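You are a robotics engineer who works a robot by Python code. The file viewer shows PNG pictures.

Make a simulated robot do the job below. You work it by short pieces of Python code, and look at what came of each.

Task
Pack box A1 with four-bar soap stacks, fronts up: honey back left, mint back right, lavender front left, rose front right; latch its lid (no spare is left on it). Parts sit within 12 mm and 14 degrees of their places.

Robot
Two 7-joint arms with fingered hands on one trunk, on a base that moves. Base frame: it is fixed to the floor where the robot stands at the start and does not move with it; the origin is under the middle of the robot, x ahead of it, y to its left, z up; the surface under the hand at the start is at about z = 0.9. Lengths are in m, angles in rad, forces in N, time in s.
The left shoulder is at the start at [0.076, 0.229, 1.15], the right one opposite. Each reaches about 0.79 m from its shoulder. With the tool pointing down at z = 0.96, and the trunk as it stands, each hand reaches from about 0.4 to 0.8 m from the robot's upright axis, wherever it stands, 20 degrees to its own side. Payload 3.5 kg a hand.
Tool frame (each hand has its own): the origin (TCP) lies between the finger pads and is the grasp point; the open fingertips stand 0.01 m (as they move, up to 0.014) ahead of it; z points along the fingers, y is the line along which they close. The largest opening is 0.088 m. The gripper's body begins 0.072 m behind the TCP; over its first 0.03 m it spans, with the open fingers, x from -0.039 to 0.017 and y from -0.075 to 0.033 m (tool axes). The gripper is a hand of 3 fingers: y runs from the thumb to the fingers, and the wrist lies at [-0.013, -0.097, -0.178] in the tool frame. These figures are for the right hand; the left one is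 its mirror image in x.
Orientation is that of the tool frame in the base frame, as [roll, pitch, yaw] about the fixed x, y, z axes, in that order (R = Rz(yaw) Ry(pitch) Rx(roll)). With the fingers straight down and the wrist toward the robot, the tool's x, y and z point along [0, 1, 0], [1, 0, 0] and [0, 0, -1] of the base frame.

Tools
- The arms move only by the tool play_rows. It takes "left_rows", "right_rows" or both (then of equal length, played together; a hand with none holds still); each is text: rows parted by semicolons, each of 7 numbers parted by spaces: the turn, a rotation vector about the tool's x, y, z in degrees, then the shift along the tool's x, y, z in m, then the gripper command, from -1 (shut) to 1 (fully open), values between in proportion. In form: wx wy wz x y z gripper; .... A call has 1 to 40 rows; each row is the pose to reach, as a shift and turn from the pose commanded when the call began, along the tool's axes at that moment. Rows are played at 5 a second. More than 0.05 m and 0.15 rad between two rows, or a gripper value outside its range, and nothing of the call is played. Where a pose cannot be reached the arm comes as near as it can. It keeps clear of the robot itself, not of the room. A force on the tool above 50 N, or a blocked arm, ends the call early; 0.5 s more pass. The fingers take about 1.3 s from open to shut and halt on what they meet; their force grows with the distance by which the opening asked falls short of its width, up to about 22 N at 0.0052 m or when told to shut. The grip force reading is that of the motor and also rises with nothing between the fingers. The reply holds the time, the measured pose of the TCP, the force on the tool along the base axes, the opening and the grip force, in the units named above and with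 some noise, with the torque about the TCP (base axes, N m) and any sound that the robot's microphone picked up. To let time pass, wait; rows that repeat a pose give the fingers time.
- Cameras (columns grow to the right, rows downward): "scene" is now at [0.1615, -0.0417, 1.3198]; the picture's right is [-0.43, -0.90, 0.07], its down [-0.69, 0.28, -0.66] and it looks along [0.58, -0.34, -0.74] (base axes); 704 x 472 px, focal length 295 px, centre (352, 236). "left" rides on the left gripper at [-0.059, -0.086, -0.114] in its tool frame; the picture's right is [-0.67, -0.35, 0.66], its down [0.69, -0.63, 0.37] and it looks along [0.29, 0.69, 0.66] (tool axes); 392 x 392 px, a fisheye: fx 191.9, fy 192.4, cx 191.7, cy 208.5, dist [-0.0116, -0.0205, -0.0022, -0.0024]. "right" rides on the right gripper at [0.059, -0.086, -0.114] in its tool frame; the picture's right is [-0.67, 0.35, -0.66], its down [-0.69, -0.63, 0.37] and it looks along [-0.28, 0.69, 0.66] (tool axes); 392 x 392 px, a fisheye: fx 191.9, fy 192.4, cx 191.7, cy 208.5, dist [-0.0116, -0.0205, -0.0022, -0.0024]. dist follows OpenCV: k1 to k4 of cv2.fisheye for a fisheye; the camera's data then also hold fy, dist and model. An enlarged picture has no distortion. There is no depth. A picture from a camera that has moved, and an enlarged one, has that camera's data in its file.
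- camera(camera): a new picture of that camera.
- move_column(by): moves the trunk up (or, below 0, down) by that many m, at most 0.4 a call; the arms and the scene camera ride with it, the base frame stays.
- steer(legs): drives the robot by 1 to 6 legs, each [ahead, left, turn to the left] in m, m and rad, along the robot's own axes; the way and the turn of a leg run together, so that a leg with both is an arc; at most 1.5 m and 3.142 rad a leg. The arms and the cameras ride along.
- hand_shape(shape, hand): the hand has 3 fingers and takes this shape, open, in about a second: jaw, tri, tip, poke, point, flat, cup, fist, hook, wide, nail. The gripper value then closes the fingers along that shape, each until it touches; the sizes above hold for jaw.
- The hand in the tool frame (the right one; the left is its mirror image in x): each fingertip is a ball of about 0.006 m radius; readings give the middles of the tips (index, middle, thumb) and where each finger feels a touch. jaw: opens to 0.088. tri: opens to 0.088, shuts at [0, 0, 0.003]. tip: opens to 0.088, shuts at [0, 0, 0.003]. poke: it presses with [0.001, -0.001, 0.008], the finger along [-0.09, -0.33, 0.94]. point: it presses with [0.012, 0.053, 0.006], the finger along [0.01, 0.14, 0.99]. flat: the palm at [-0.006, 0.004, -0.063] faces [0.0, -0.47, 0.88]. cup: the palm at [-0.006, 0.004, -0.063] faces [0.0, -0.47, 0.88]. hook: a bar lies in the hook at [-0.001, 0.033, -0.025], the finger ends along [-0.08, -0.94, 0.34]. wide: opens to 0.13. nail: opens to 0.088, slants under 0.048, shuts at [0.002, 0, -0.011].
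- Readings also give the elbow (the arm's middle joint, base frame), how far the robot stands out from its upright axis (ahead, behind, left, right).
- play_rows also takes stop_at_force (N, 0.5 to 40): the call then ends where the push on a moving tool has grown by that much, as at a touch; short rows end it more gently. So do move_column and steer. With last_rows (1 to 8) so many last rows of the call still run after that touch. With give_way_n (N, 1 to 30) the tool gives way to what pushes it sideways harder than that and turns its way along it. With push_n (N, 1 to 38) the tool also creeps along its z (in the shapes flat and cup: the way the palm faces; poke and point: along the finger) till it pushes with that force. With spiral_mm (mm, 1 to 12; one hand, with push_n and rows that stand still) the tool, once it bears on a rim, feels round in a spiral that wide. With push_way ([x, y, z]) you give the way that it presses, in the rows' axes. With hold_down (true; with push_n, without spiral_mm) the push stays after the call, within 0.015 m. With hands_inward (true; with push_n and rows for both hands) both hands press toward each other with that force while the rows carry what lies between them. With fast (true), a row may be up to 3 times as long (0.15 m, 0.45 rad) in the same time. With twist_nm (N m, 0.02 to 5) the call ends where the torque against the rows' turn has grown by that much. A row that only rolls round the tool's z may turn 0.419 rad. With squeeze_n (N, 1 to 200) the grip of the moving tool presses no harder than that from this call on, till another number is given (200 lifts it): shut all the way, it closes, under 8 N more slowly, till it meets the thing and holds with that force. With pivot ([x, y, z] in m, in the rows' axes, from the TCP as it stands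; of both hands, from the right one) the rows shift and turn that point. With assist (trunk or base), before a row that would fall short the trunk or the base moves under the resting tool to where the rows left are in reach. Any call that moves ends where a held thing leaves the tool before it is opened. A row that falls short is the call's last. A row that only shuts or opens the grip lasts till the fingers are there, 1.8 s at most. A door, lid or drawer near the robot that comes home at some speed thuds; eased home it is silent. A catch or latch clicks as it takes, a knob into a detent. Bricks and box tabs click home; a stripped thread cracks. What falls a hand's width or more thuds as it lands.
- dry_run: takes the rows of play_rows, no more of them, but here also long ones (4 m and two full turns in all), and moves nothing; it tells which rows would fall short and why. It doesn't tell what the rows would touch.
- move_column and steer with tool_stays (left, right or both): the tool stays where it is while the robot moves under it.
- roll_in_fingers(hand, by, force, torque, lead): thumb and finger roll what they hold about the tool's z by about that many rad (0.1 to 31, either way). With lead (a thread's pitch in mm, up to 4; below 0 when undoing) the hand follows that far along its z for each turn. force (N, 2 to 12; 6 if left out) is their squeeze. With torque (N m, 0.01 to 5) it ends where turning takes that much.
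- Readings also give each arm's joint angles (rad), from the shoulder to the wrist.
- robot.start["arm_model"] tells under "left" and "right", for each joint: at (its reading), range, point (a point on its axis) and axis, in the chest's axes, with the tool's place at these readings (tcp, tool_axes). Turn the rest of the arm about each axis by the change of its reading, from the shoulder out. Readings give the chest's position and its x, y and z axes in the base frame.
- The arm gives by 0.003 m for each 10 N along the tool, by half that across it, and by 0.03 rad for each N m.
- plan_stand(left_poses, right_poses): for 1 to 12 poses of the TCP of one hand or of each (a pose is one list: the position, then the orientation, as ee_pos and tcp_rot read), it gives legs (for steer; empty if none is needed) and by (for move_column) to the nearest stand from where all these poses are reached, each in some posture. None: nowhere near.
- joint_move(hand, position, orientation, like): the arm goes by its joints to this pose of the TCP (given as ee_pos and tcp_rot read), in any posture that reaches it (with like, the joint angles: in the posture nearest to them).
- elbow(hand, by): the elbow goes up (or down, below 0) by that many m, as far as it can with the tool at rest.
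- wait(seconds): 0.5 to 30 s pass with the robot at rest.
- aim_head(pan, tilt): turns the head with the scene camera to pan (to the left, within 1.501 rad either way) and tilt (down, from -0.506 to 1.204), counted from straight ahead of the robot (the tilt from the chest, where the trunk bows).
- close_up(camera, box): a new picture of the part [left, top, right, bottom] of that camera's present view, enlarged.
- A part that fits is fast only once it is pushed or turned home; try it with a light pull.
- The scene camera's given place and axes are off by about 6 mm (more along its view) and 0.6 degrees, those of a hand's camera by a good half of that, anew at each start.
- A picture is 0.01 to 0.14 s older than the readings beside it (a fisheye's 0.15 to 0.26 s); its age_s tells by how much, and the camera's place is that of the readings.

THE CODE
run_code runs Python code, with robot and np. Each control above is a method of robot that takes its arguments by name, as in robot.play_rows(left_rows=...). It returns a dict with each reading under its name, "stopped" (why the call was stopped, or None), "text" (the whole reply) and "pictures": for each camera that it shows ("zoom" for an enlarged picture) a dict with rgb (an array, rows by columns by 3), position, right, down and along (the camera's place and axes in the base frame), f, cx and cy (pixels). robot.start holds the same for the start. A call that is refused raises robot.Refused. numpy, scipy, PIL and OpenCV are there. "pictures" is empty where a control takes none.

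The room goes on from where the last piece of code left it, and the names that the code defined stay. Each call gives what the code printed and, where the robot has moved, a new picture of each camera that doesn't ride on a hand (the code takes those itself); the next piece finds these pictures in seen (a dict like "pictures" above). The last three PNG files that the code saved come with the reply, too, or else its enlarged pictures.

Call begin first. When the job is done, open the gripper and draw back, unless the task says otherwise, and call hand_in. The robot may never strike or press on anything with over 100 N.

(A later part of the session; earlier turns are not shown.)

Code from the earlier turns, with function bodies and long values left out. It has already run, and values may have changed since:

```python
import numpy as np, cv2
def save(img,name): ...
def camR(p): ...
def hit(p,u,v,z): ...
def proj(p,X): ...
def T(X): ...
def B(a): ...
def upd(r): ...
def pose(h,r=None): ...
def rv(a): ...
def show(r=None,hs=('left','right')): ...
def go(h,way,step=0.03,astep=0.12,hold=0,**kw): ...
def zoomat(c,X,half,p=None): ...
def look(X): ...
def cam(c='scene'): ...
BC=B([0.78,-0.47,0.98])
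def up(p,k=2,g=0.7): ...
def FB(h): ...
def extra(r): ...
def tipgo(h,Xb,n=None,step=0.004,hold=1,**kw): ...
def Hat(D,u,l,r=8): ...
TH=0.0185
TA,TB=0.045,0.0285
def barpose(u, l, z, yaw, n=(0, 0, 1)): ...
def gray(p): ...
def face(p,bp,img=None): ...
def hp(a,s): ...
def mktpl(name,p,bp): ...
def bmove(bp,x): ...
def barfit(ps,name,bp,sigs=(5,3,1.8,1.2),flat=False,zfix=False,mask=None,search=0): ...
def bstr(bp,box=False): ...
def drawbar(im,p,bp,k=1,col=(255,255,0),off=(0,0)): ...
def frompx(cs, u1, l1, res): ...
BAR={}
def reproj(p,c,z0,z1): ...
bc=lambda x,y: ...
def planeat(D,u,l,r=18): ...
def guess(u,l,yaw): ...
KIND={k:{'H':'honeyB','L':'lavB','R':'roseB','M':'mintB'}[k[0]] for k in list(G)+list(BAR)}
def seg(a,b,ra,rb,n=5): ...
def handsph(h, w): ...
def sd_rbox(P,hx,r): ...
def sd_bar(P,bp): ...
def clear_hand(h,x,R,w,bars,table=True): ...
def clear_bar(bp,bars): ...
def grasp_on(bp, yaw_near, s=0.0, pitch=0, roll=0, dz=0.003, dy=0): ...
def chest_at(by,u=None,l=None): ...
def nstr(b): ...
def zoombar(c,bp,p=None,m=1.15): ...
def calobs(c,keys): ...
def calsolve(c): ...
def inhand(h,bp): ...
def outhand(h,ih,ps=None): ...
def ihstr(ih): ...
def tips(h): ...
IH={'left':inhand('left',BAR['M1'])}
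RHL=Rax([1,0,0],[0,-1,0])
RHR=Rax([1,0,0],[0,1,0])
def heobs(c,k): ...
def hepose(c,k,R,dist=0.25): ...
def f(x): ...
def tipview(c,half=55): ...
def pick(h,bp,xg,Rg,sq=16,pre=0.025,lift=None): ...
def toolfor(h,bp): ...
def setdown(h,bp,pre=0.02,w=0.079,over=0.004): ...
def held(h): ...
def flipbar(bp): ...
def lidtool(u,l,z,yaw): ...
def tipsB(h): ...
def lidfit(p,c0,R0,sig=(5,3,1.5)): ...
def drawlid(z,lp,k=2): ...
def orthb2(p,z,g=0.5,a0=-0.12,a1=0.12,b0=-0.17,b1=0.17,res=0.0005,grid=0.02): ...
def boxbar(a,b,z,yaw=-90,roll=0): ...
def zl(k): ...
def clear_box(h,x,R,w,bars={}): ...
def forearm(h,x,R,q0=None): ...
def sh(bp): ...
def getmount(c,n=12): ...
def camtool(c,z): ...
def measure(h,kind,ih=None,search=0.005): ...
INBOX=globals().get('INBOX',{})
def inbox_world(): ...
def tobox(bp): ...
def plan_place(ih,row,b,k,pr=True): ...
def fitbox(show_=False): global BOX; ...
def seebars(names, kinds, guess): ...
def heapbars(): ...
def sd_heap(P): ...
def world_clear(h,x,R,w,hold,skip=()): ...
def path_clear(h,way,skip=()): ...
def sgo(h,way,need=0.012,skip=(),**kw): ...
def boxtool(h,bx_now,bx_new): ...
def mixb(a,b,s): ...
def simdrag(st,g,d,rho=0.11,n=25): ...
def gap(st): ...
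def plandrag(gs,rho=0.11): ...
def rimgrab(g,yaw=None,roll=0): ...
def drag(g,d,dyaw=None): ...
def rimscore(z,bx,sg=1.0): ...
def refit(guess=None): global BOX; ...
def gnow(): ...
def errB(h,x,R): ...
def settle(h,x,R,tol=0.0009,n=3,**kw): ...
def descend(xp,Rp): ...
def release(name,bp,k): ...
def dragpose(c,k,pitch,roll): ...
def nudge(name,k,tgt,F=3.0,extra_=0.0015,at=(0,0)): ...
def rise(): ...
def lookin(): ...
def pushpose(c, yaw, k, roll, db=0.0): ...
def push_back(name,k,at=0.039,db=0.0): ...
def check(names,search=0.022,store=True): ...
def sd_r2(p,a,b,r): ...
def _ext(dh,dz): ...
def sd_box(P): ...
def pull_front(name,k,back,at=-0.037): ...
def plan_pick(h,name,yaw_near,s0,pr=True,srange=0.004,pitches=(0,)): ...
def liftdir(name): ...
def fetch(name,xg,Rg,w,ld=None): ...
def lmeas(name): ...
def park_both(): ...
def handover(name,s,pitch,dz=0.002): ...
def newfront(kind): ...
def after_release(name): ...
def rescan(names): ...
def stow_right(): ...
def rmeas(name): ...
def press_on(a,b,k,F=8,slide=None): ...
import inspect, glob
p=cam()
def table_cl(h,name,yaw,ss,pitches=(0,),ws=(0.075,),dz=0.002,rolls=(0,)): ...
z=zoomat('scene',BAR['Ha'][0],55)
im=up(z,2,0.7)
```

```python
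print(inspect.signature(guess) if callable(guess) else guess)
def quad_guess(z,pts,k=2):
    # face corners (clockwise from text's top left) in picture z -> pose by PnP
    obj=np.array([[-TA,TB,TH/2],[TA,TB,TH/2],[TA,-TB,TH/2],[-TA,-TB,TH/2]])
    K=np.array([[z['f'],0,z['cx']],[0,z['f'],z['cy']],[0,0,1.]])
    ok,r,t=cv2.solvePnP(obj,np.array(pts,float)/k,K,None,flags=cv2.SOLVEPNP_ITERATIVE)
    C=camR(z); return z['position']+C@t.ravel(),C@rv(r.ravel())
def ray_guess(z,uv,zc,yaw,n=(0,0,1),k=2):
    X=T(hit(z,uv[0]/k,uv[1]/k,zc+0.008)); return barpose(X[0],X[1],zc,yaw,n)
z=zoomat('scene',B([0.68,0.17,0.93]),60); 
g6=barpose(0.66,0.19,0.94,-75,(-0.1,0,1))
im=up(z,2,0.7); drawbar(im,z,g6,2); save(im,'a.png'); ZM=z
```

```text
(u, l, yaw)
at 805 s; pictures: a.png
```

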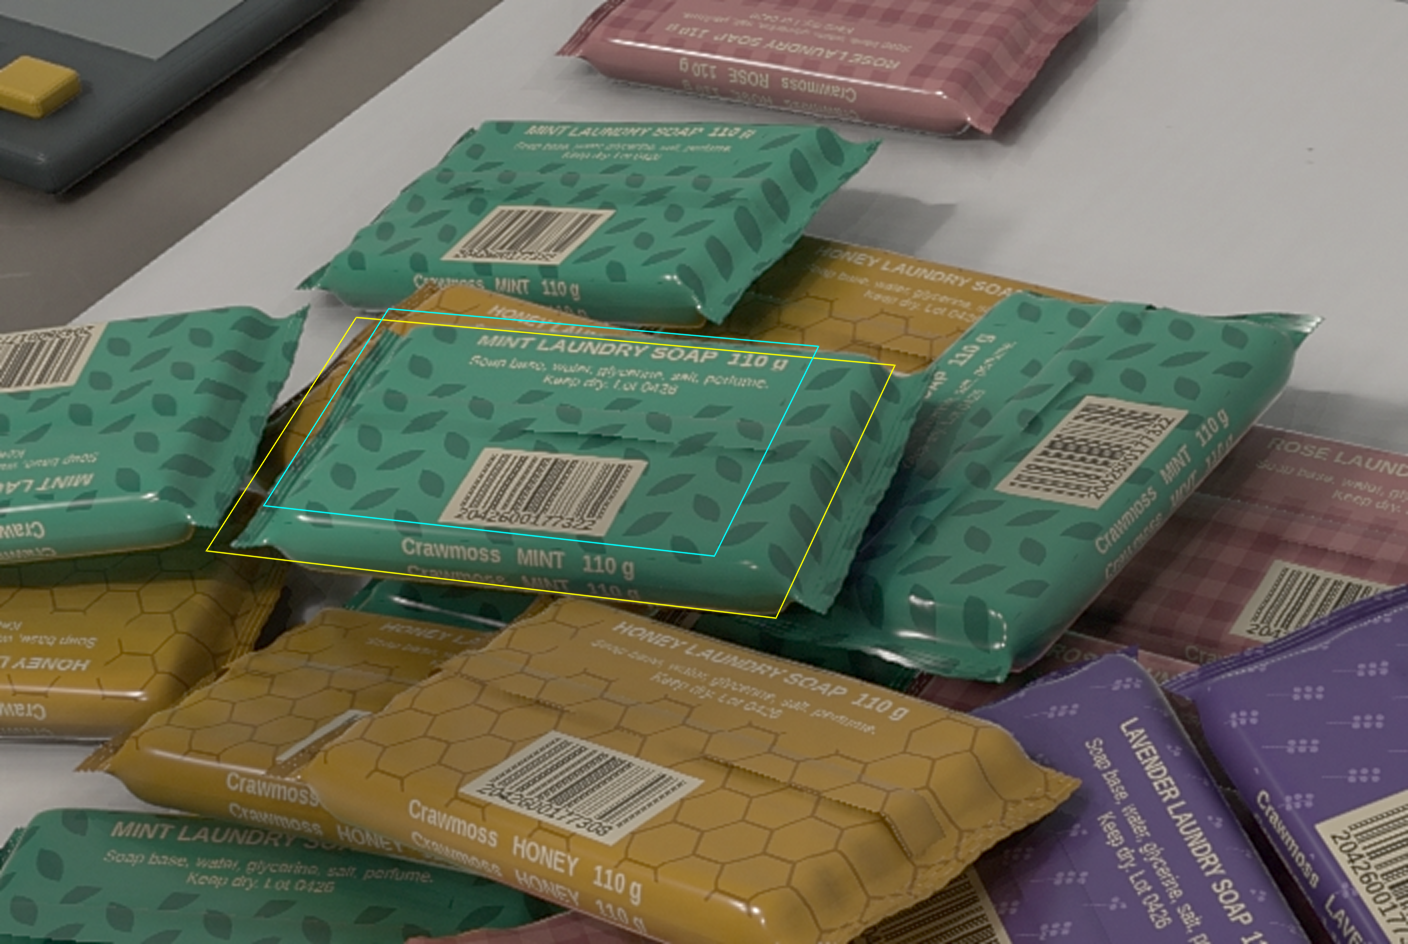

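```python
z=ZM; im=up(z,2,0.7)
def multifit(z,kind,gs,search=0.012,mask=None):
    out=[barfit(z,kind,g,search=search,mask=mask) for g in gs]; return max(out,key=lambda o:o[1][0])
bp,sc=multifit(z,'mintB',[ray_guess(z,(585,440),zc,-73,(-0.1,0,1)) for zc in (0.93,0.94)]); print('M6',bstr(bp),sc); drawbar(im,z,bp,2); M6=bp
bp,sc=multifit(z,'mintB',[ray_guess(z,(1020,440),zc,yw,n) for zc in (0.92,0.93) for yw in (5,18) for n in ((0,0,1),(0,0.15,1))],mask=lambda gx,gy:gy<0.012); print('M8',bstr(bp),sc); drawbar(im,z,bp,2); M8=bp
bp,sc=multifit(z,'honeyB',[ray_guess(z,(390,680),zc,-88,(0,0,1)) for zc in (0.924,)],mask=lambda gx,gy:gx<0.0); print('Hi',bstr(bp),sc); drawbar(im,z,bp,2); Hi=bp
save(im,'a.png')
```

```text
M6 c [0.6596 0.1802 0.9413] yaw -74.7 n [-0.003  0.03   1.   ] [0.89]
M8 c [0.7073 0.1177 0.9286] yaw -0.8 n [0.    0.149 0.989] [0.81]
Hi c [0.595  0.195  0.9239] yaw -92.1 n [ 0.077 -0.065  0.995] [0.12]
at 805 s; pictures: a.png
```

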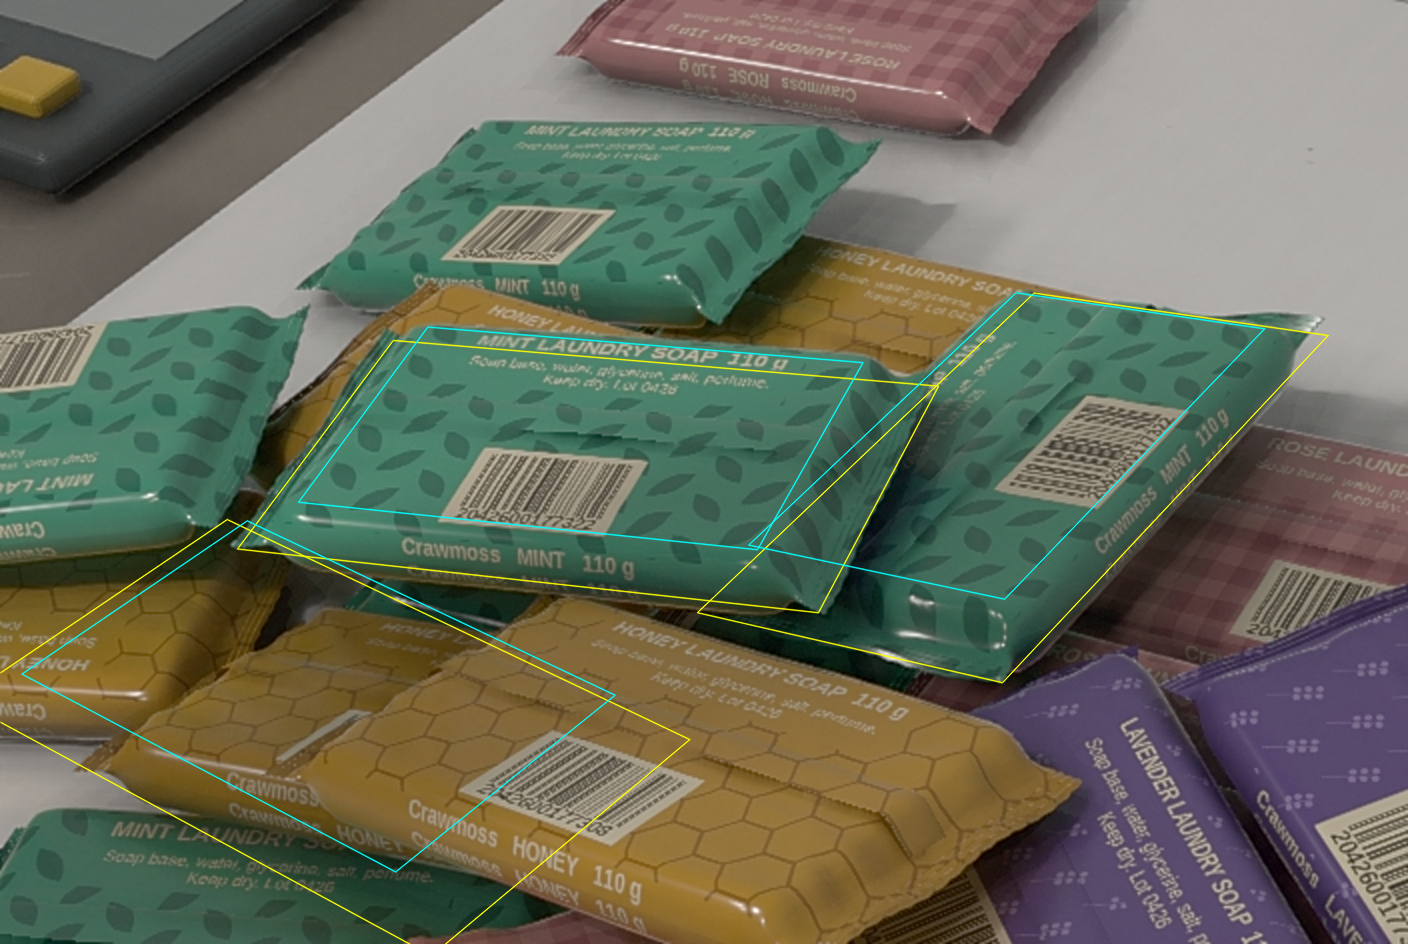

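```python
BAR['M6']=M6; KIND['M6']='mintB'; BAR['M8']=M8; KIND['M8']='mintB'
table_cl('left','Ha',0,(0.011,),(0,),(0.075,0.079))
xg,Rg,w=plan_pick('left','Ha',0,0.0115,srange=0.0005)
ok=fetch('Ha',xg,Rg,w); print(ok); show()
```

```text
s 0.011 p 0 r 0 w 0.075 [(0.3, 'L3', 'ftip'), (1.4, 'M6', 'middle')] | shut [(-0.5, 'L3', 'ftip'), (2.0, 'M6', 'middle')]
s 0.011 p 0 r 0 w 0.079 [(0.2, 'L3', 'ftip'), (1.8, 'M6', 'middle')] | shut [(-0.5, 'L3', 'ftip'), (2.0, 'M6', 'middle')]
Ha s 0.011 pitch 0 dz 0.0020 w 0.079 dy 0.000 (0.5, 'L3', 'ftip') cloud 9.2 (0) | [ 1.31  1.71 -1.11  1.98  1.88 -1.17  0.97] elbow [0.28 0.27 1.17] mg 0.74
elbow [0.281 0.279 1.141] e 0.0
err (tool) [ 0.7  1.6 -0.9]
err (tool) [-0.4  0.4 -0.3]
left tips [[-5.1, 39.0, 3.1], [9.5, 38.6, 3.4], [-0.3, -36.7, 1.4]] touch [[-4.5, 37.7, 3.6], [9.6, 35.4, 3.0], [0.5, -33.3, 1.6]] op 0.0616 gf 18.5
geom c(mm) [11.3  1.   2.3] X [-1.     0.002  0.005] Z [-0.005  0.001 -1.   ]
cam  c(mm) [12.7 -0.5  0.6] X [-1.    -0.003  0.006] Z [-0.006 -0.018 -1.   ] [0.8]
lift [-0.42  0.11  0.9 ] (1.3, 'M6')
F [-0.3, -1.1, -1.4]
left holds c(mm) [11.6  1.3  2.4] X [-1.     0.002 -0.019] Z [ 0.019 -0.023 -1.   ] [0.78]
left tips [[-5.1, 39.0, 3.1], [9.5, 38.6, 3.4], [-0.9, -37.2, 2.3]] touch [[-5.4, 36.0, 2.3], [9.4, 35.6, 2.9], [-1.2, -32.9, 3.4]] op 0.0605 gf 18.0
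True
l T [0.5836 0.105  1.0102] y [ 0.983 -0.062 -0.175] z [-0.18  -0.095 -0.979] F [-0.6  0.5 -1.2] op 0.0605 gf 18.0
r T [ 0.6185 -0.4987  1.1719] y [ 0.984  0.176 -0.003] z [-0.063  0.338 -0.939] F [ 1.  -0.3  0. ] op 0.0803 gf 0.1
at 818 s; pictures: scene, 1269_zoom.png, 1274_zoom.png
```

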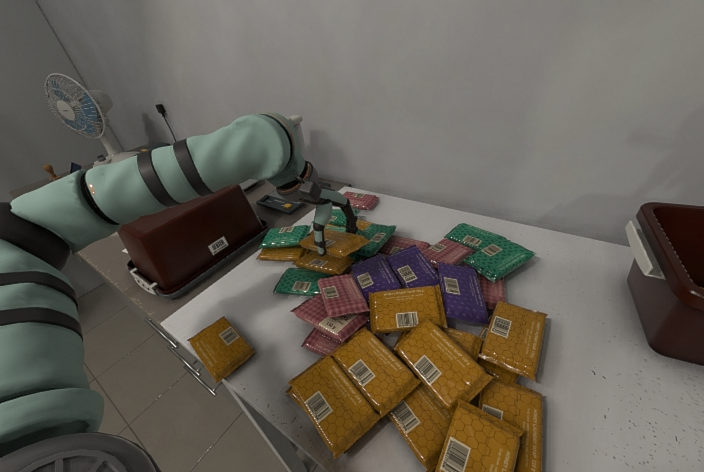

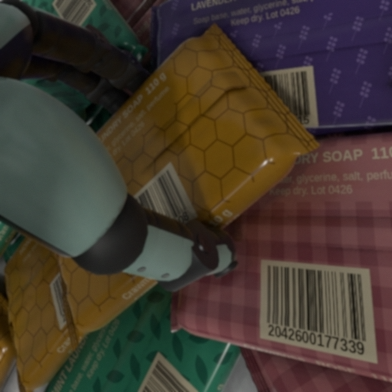

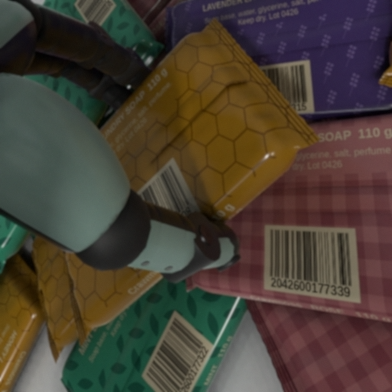

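```python
present('Ha',0.019,4); handover('Ha',0.019,4,dz=0.0015); rmeas('Ha'); park_both(); rmeas('Ha'); look(BC); im=fitbox(); save(im,'box.png')
xp,Rp,bpp=plan_place(IH['right'],'back',0.0595,1)
```

```text
left holds c(mm) [11.6  1.3  2.5] X [-1.     0.003 -0.02 ] Z [ 0.02  -0.024 -0.999] [0.78]
left q [ 1.34  1.   -0.56  2.14  1.1  -0.79  2.5 ] elbow [0.427 0.171 1.091] wrist [ 0.495 -0.067  1.225]
left holds c(mm) [11.7  1.1  2.3] X [-1.     0.01  -0.023] Z [ 0.023 -0.025 -0.999] [0.82]
finger gap 6.0
err [-0.  -1.  -0.7]
right tips [[5.4, 39.1, 5.0], [-10.8, 39.0, 3.2], [-0.2, -37.2, 2.7]] touch [[5.2, 37.0, 3.0], [-8.7, 35.6, 3.1], [-0.3, -33.3, 2.7]] op 0.0638 gf 19.1
right holds c(mm) [19.   2.1  4.1] X [0.993 0.015 0.116] Z [ 0.117 -0.031 -0.992] [0.92] tips mid y 0.8
right holds c(mm) [19.9  2.   5. ] X [0.988 0.025 0.152] Z [ 0.153 -0.03  -0.988] [0.95] tips mid y 1.4
box {'u': 0.7837, 'l': -0.4472, 'yaw': 10.12} moved [ 1.2 -0.1  0.1]
plan a,dz,roll,pitch [25.2  3.9  0.  -0.9] min 2.0 [(1.2, 'Hc', 'ftip'), (2.0, 'box', 'middle'), (5.2, 'L1', 'ttip'), (8.3, 'box', 'ftip')] forearm (26.2, 0.0002, array([ 0.47 , -0.604,  1.113]))
at 847 s; pictures: scene, box.png
```

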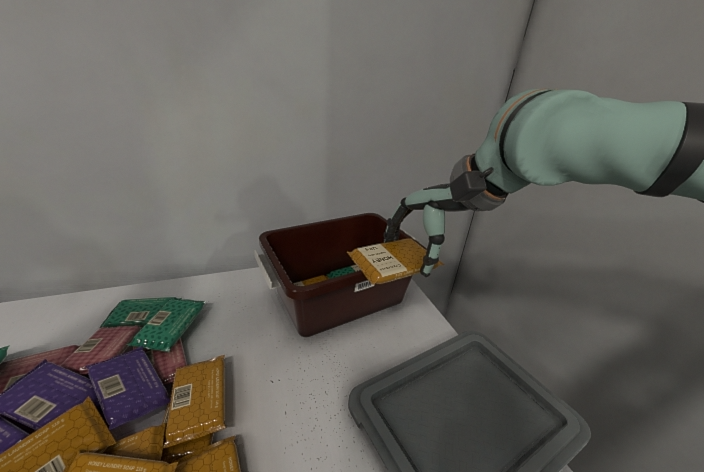

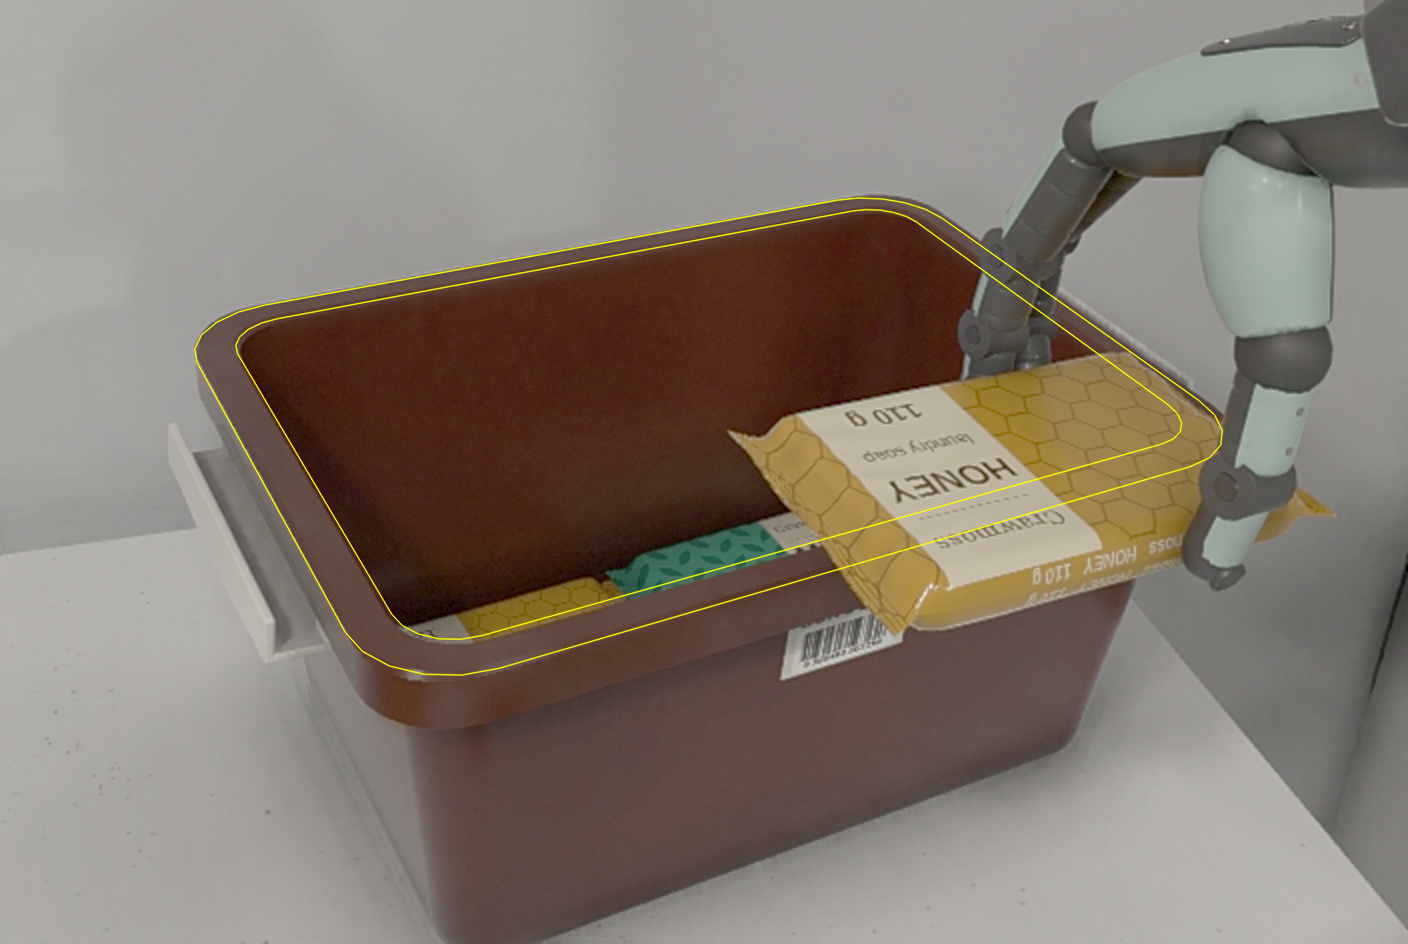

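```python
rmeas('Ha'); xp,Rp,bpp=plan_place(IH['right'],'back',0.0595,1)
def descend2(name,row,b,k):
    xp,Rp,bpp=plan_place(IH['right'],row,b,k,pr=False); xh=xp+[0,0,1.085-xp[2]]; x,R=pose('right')
    sgo('right',[(np.r_[x[:2],max(x[2],1.11)],None,None),(xh+[0,0,0.02],Rp,None),(xh,Rp,None)],need=0.012,hold=1,step=0.02,astep=0.08)
    rmeas(name); return plan_place(IH['right'],row,b,k)
xp,Rp,bpp=descend2('Ha','back',0.0595,1)
def descend3(xp,Rp):
    xh=xp+[0,0,1.085-xp[2]]
    sgo('right',(xh,Rp,None),need=0.008,hold=0)
    fa=forearm('right',xp,Rp)
    if fa[0]<12:
        r=upd(robot.elbow(hand='right',by=0.05)); extra(r); fa=forearm('right',xp,Rp)
    print('forearm',fa); assert fa[0]>4
    settle('right',xh,Rp,tol=0.0015)
    for up_ in (0.06,0.02):
        if xp[2]+up_>1.07: continue
        r=sgo('right',(xp+[0,0,up_],Rp,None),need=-0.0005,step=0.005,stop_at_force=3); assert not r['stopped']
        settle('right',xp+[0,0,up_],Rp,tol=0.0012)
    r=go('right',(xp,Rp,None),step=0.004,stop_at_force=2.5)
    if not r['stopped']: settle('right',xp,Rp,tol=0.0012,n=2,stop_at_force=2.5)
    print('at release',*errB('right',xp,Rp),FB('right'),'forearm',forearm('right',*pose('right')))
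descend3(xp,Rp)
ih,sc,z,bp=measure('right','honeyF'); print(ihstr(ih),sc,bstr(bp,True)); save(up(cam('right'),2,0.5),'r.png')
```

```text
right holds c(mm) [19.9  2.1  5.1] X [0.988 0.025 0.152] Z [ 0.153 -0.03  -0.987] [0.95] tips mid y 1.4
plan a,dz,roll,pitch [25.2  4.1  0.  -1.1] min 2.1 [(1.4, 'Hc', 'ftip'), (2.1, 'box', 'middle'), (5.5, 'L1', 'ttip'), (8.4, 'box', 'ftip')] forearm (26.6, 0.0001, array([ 0.47 , -0.604,  1.114]))
right holds c(mm) [19.   1.8  5.7] X [0.983 0.004 0.186] Z [ 0.186 -0.035 -0.982] [0.95] tips mid y 0.9
plan a,dz,roll,pitch [25.6  4.9  0.   0.2] min 2.0 [(1.3, 'Hc', 'ftip'), (2.0, 'box', 'middle'), (6.3, 'L1', 'ttip'), (8.3, 'box', 'index')] forearm (25.2, 0.0002, array([ 0.468, -0.606,  1.112]))
forearm (29.4, 0.0002, array([ 0.469, -0.58 ,  1.193]))
at release [0.7 0.1 0.5] [0.  0.1 0. ] [-0.7  0.3 -0.5] forearm (30.5, 0.0001, array([ 0.469, -0.581,  1.189]))
c(mm) [18.8  1.8  6.3] X [0.977 0.008 0.212] Z [ 0.212 -0.032 -0.976] [0.93] c [0.0275 0.0592 0.9329] yaw 89.8 n [0.003 0.027 0.999]
at 863 s; pictures: scene, r.png
```

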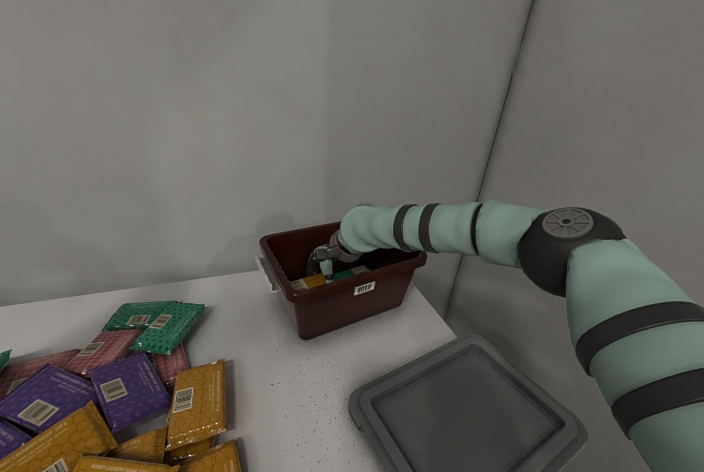

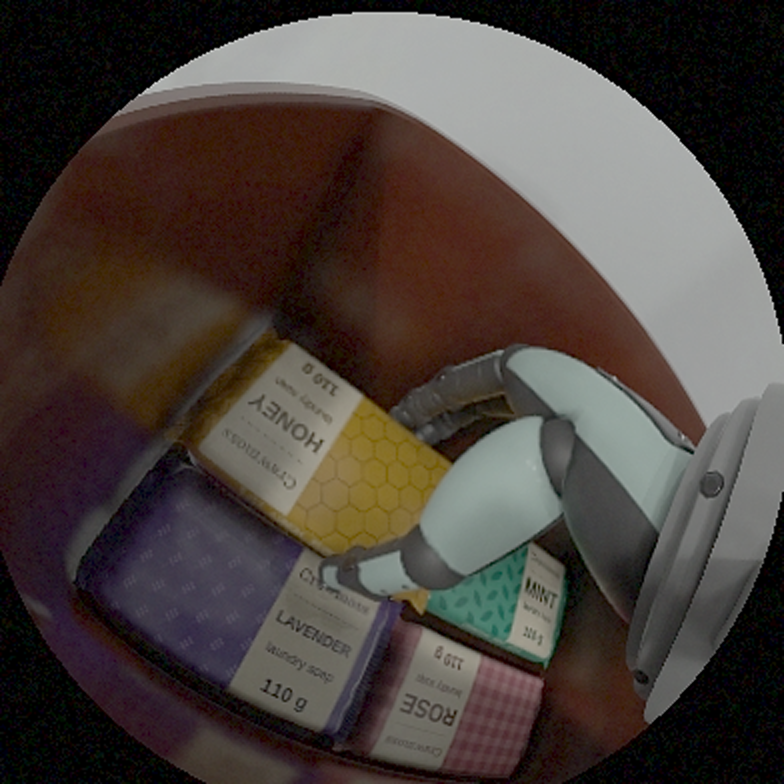

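```python
release('Ha',bpp,1); ok=after_release('Ha'); print(ok)
if ok:
    push_back('Ha',1,0.037); rise(); lookin(); fitbox(); check(['Ha'])
```

```text
right tips [[4.7, 40.1, 2.9], [-9.3, 41.4, 4.1], [-0.1, -39.9, 3.9]] touch [[5.3, 35.5, 4.0], [-9.7, 58.6, -32.3], None] op 0.0677 gf 0.1
landed [ 27.9  58.9 928.1] yaw 91.9 [0.006 0.019 1.   ] [0.85]
True
push Ha 9.1 roll 11.0 clear 5.5 forearm 41.6 41.8
STOPPED: stopped in row 2 (right hand): the force on the tool changed by as much as was asked; the commanded pose now l
end [ 0.5 -0.6 -0.4] [-0.2 -0.1 -0.4] [-0.3  1.1  0.8]
box {'u': 0.7824, 'l': -0.4471, 'yaw': 10.02} moved [-1.3  0.1 -0.1]
Ha a,b,z [ 41.6  56.7 928. ] (z 927.5) yaw 94.0 n [0.01  0.008 1.   ] [0.94]
at 884 s; pictures: scene, in.png
```

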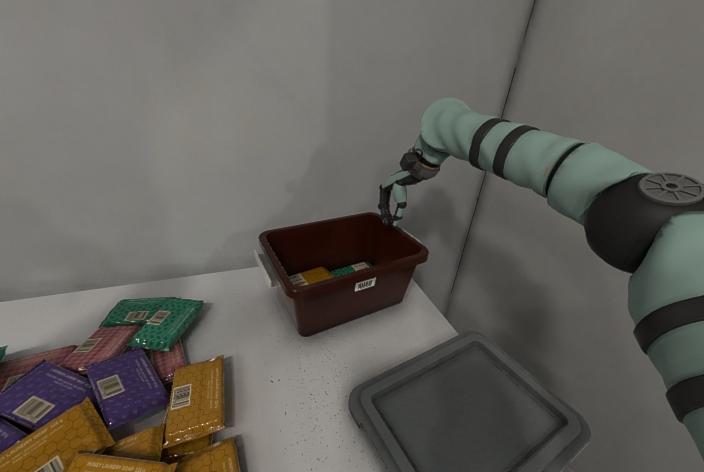

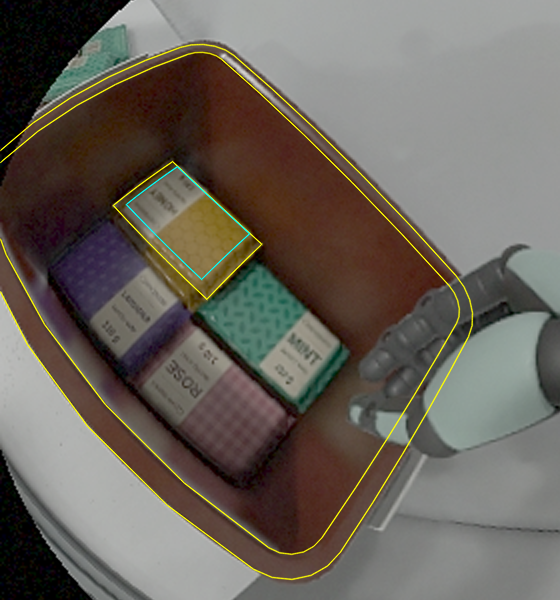

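```python
PUSHOFF=-0.003
stow_right(); look(B([0.62,0.15,0.93])); rescan(['M6','L3','R3','M2'])
plan_pick('left','M6',15,-0.017,srange=0.002)
xg,Rg,w=plan_pick('left','M2',25,-0.0165,srange=0.001)
print(clear_bar(BAR['M2'],{k:b for k,b in heapbars().items() if k!='M2'})[:3])
z=zoomat('scene',BAR['M2'][0],50); im=up(z,2,0.7); drawbar(im,z,BAR['M2'],2)
S,L=handsph('left',w); P=S[:,:3]@Rg.T+xg
for c,lb in zip(P,L):
    if lb in('ftip','ttip'): uv=proj(z,c)*2; cv2.circle(im,(int(uv[0]),int(uv[1])),6,(255,0,0),-1)
save(im,'a.png')
```

```text
M6 across [0.4 0.1 0.4] along 0.4 turn 0.2 [0.88] 
L3 across [-0.4 -0.1 -0.4] along 1.2 turn 0.2 [0.81] 
R3 across [-0.4 -0.  -0.3] along 4.1 turn 0.3 [0.84] 
M2 across [-0.2 -0.1 -0.3] along -1.7 turn 0.3 [0.96] 
M6 s -0.017 pitch 0 dz 0.0020 w 0.079 dy 0.000 (9, '', '') cloud 6.7 (0) | [ 1.26  1.67 -1.13  1.76  1.58 -1.09  1.15] elbow [0.29 0.27 1.16] mg 0.90
M2 s -0.017 pitch 0 dz 0.0020 w 0.079 dy 0.000 (9, '', '') cloud 4.3 (0) | [ 1.19  1.84 -1.28  1.57  1.8  -0.76  0.82] elbow [0.24 0.28 1.18] mg 0.72
[(11.9, 'M6'), (46.6, 'M3'), (54.6, 'M7')]
at 887 s; pictures: scene, scan.png, a.png
```

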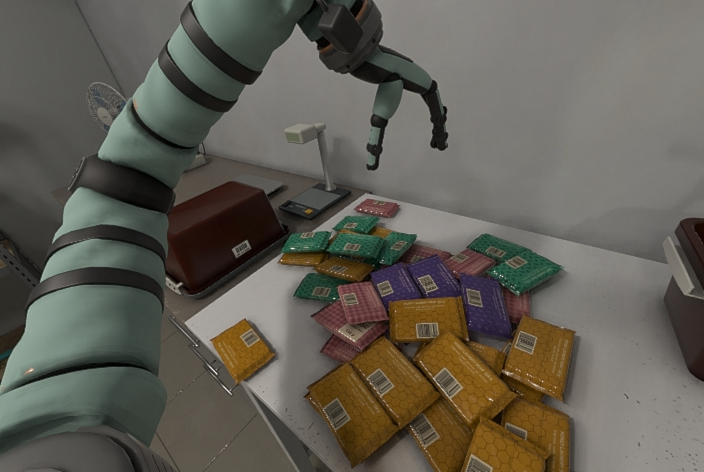

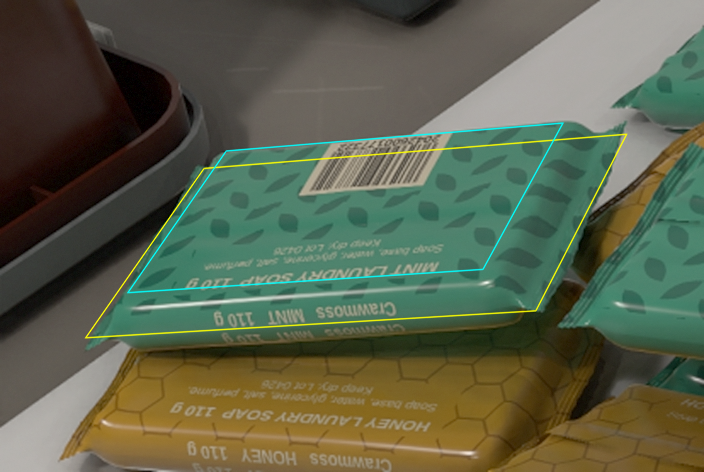

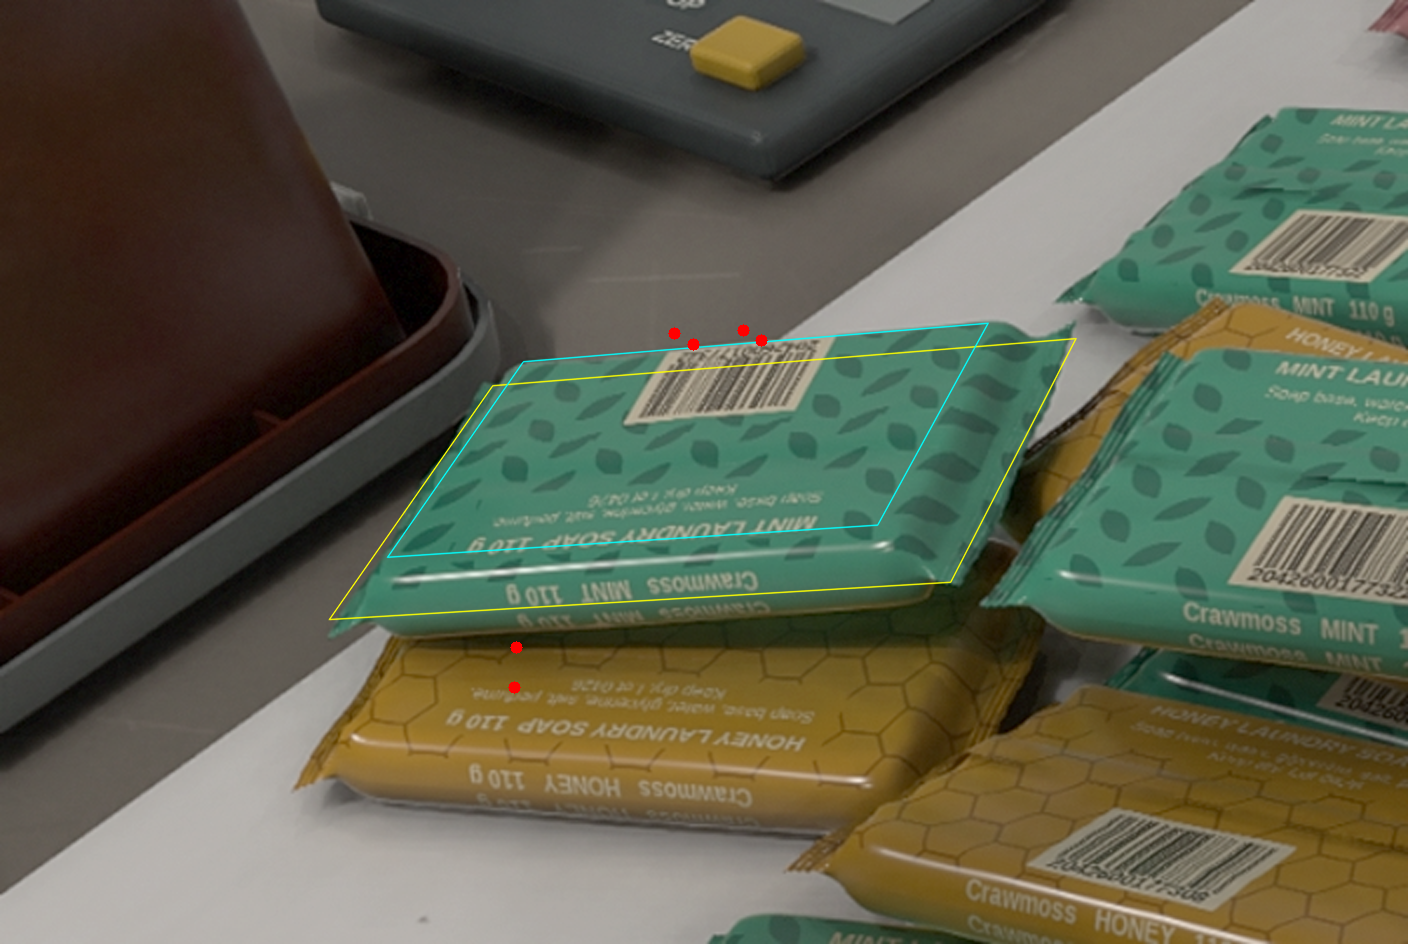

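```python
print(world_clear('left',xg,Rg,w,False,skip=('heap','table')))
ok=fetch('M2',xg,Rg,w); print(ok); show()
```

```text
(0.0254846415090511, 'A2', 'palm')
elbow [0.237 0.283 1.171] e 0.0002
err (tool) [-0.6  2.1 -0.3]
err (tool) [-0.1 -0.2 -0.5]
left tips [[-4.9, 37.0, 2.5], [10.3, 36.7, 3.1], [0.7, -39.6, 3.3]] touch [[-4.9, 34.4, 3.3], [9.6, 33.9, 2.7], [0.2, -35.1, 2.5]] op 0.0662 gf 17.8
geom c(mm) [-16.7  -1.4   2.6] X [ 1.     0.001 -0.002] Z [-0.002 -0.001 -1.   ]
cam  c(mm) [-15.   -1.8   1.5] X [ 1.     0.001 -0.007] Z [-0.007 -0.004 -1.   ] [0.93]
lift [-0.05  0.11  0.99] (12.1, 'M6')
F [0.5, -0.4, -1.5]
left holds c(mm) [-16.2  -0.2   3.5] X [ 0.999 -0.006 -0.046] Z [-0.046 -0.011 -0.999] [0.94]
left tips [[-4.9, 37.0, 2.5], [10.3, 36.7, 3.1], [0.7, -39.6, 3.3]] touch [[-4.1, 34.6, 2.5], [9.8, 33.7, 2.9], [0.1, -35.5, 2.6]] op 0.0654 gf 18.0
True
l T [0.6143 0.3228 0.9955] y [ 0.906  0.423 -0.002] z [ 0.051 -0.114 -0.992] F [ 0.4 -0.5 -0.3] op 0.0654 gf 18.1
r T [ 0.6179 -0.5004  1.1731] y [ 0.985  0.174 -0.001] z [-0.061  0.337 -0.939] F [0.2 0.1 0.3] op 0.0809 gf 0.2
at 903 s; pictures: scene, 1395_zoom.png, 1400_zoom.png
```

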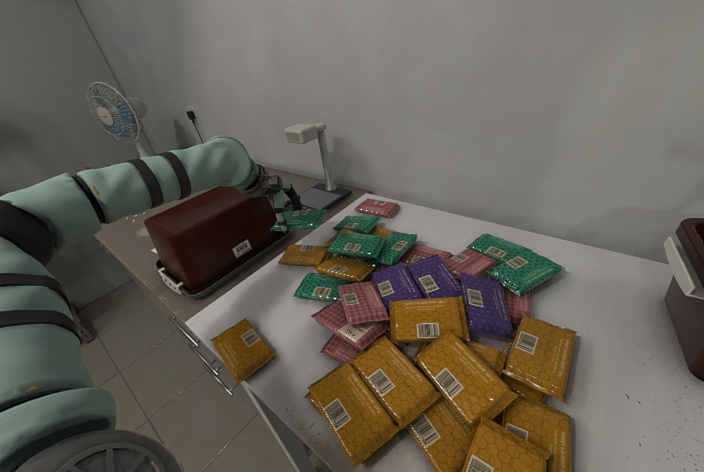

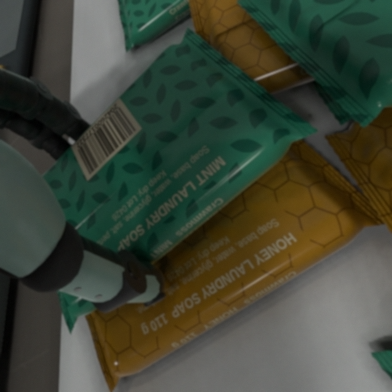

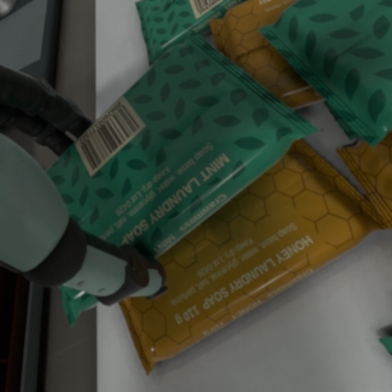

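```python
present('M2',-0.0145,9); handover('M2',-0.0145,9,dz=0.0015); rmeas('M2'); park_both(); rmeas('M2'); look(BC); im=fitbox()
xp,Rp,bpp=descend2('M2','back',-0.0600,1)
```

```text
left holds c(mm) [-16.2  -0.2   3.5] X [ 0.999 -0.007 -0.05 ] Z [-0.05  -0.011 -0.999] [0.94]
left q [ 1.28  1.02 -0.61  2.17  0.99 -0.7   2.52] elbow [0.422 0.183 1.075] wrist [ 0.497 -0.065  1.197]
left holds c(mm) [-16.3  -0.2   3.8] X [ 0.999 -0.005 -0.041] Z [-0.041 -0.01  -0.999] [0.96]
finger gap 5.5
err [-0.2  0.5  0.8]
right tips [[4.4, 39.3, 5.0], [-9.4, 38.3, 2.5], [0.8, -37.2, 2.9]] touch [[4.8, 36.0, -1.2], [-8.6, 34.4, 2.7], [1.1, -32.6, 2.5]] op 0.0693 gf 19.6
right holds c(mm) [-11.1   0.3  -3.1] X [-0.984 -0.029 -0.173] Z [ 0.173 -0.01  -0.985] [0.94] tips mid y 0.8
right holds c(mm) [-11.5   0.8  -1.9] X [-0.995 -0.026 -0.1  ] Z [ 0.1   -0.005 -0.995] [0.97] tips mid y 2.0
box {'u': 0.7834, 'l': -0.4472, 'yaw': 10.35} moved [ 1.  -0.1  0.3]
right holds c(mm) [-11.5   0.9  -1.9] X [-0.996 -0.028 -0.088] Z [ 0.088 -0.002 -0.996] [0.96] tips mid y 2.0
plan a,dz,roll,pitch [25.9  6.4  0.  -0. ] min 2.0 [(1.2, 'M1', 'ftip'), (2.0, 'box', 'middle'), (3.2, 'R1', 'ttip'), (7.1, 'box', 'ftip')] forearm (24.5, 0.0001, array([ 0.456, -0.63 ,  1.111]))
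at 938 s; pictures: scene, 1435_zoom.png, 1439_zoom.png, 1444_zoom.png
```

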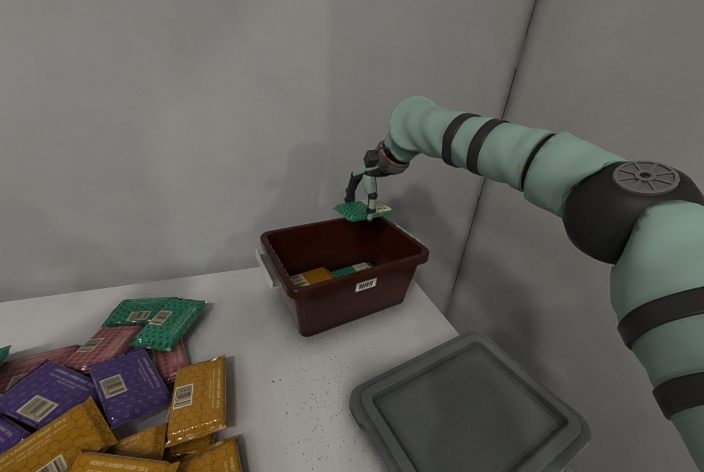

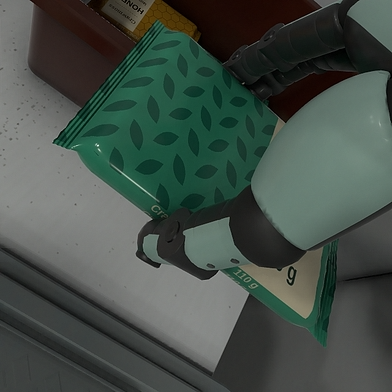

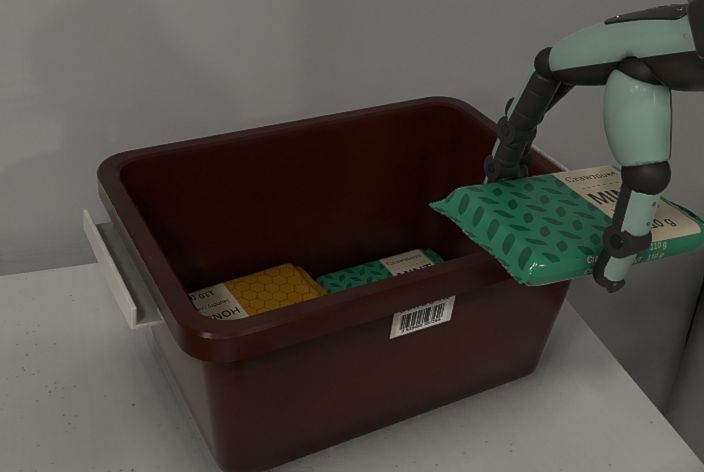

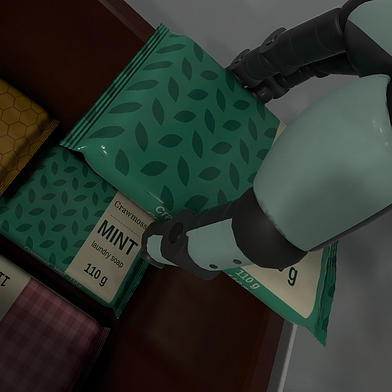

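```python
xp,Rp,bpp=plan_place(IH['right'],'back',-0.0592,1)
descend3(xp,Rp)
ih,sc,z,bp=measure('right','mintF'); print(ihstr(ih),sc,bstr(bp,True))
release('M2',bpp,1); ok=after_release('M2'); print(ok); save(up(cam('right'),2,0.5),'r.png')
```

```text
plan a,dz,roll,pitch [25.9  6.4  0.  -0. ] min 2.0 [(1.2, 'M1', 'ftip'), (2.0, 'box', 'middle'), (3.2, 'R1', 'ttip'), (7.1, 'box', 'ftip')] forearm (24.5, 0.0001, array([ 0.456, -0.63 ,  1.111]))
forearm (27.4, 0.0003, array([ 0.459, -0.611,  1.18 ]))
at release [-1.6 -2.2  0.7] [ 0.5 -0.1  0.2] [-0.6 -0.2  0.1] forearm (27.3, 0.0003, array([ 0.458, -0.617,  1.177]))
c(mm) [-11.4   0.8  -2.3] X [-0.993 -0.029 -0.117] Z [ 0.116 -0.005 -0.993] [0.96] c [ 0.0258 -0.0609  0.9347] yaw -89.9 n [-0.002  0.022  1.   ]
right tips [[4.1, 41.2, 4.3], [-9.1, 42.0, 3.4], [-0.5, -38.6, 2.6]] touch [[4.8, 35.7, 4.6], [-10.7, 56.1, -7.6], [0.1, -33.3, 2.8]] op 0.0703 gf 0.0
landed [ 27.4 -59.6 928.6] yaw -89.6 [-0.004 -0.001  1.   ] [0.7]
True
at 953 s; pictures: scene, r.png
```

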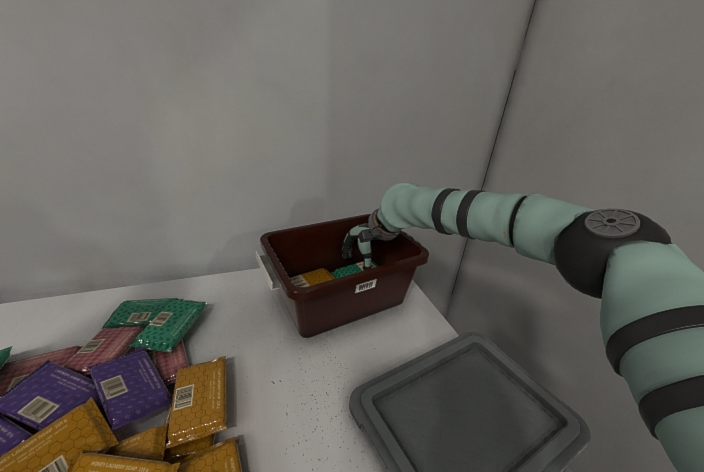

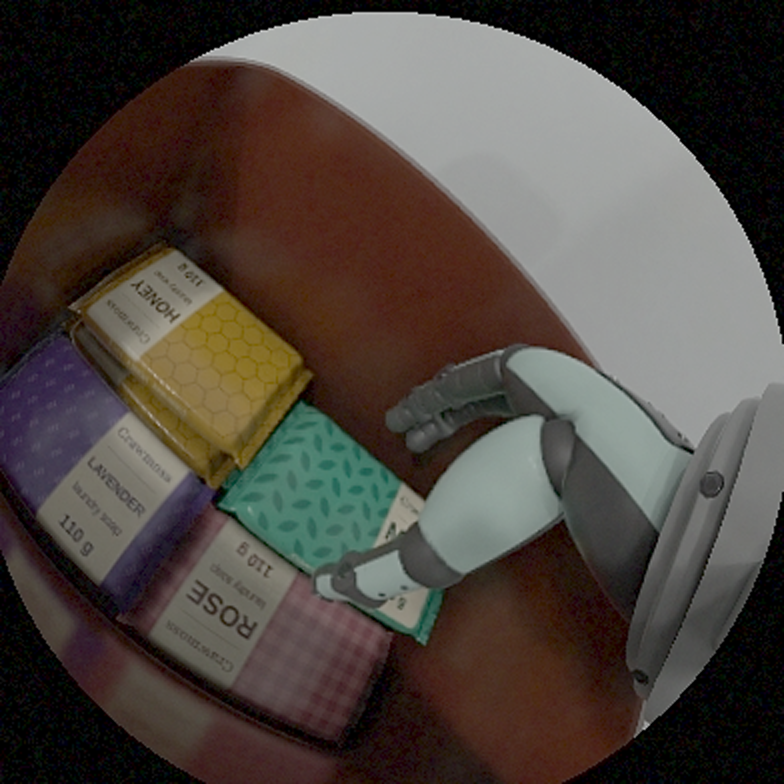

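```python
push_back('M2',1,0.037); rise(); lookin(); fitbox(); check(['Ha','M2'])
```

```text
push M2 9.6 roll 11.0 clear 5.0 forearm 41.6 41.6
end [-1.  -0.2 -0.6] [-0.2  0.4  0.1] [-0.1  0.2  0.7]
box {'u': 0.7822, 'l': -0.447, 'yaw': 10.06} moved [-1.2  0.2 -0.3]
Ha a,b,z [ 42.7  57.  927.8] (z 927.5) yaw 94.0 n [0.01  0.007 1.   ] [0.94]
M2 a,b,z [ 35.5 -60.8 929.7] (z 927.5) yaw -89.4 n [-0.013  0.005  1.   ] [0.98]
at 969 s; pictures: scene, in.png
```

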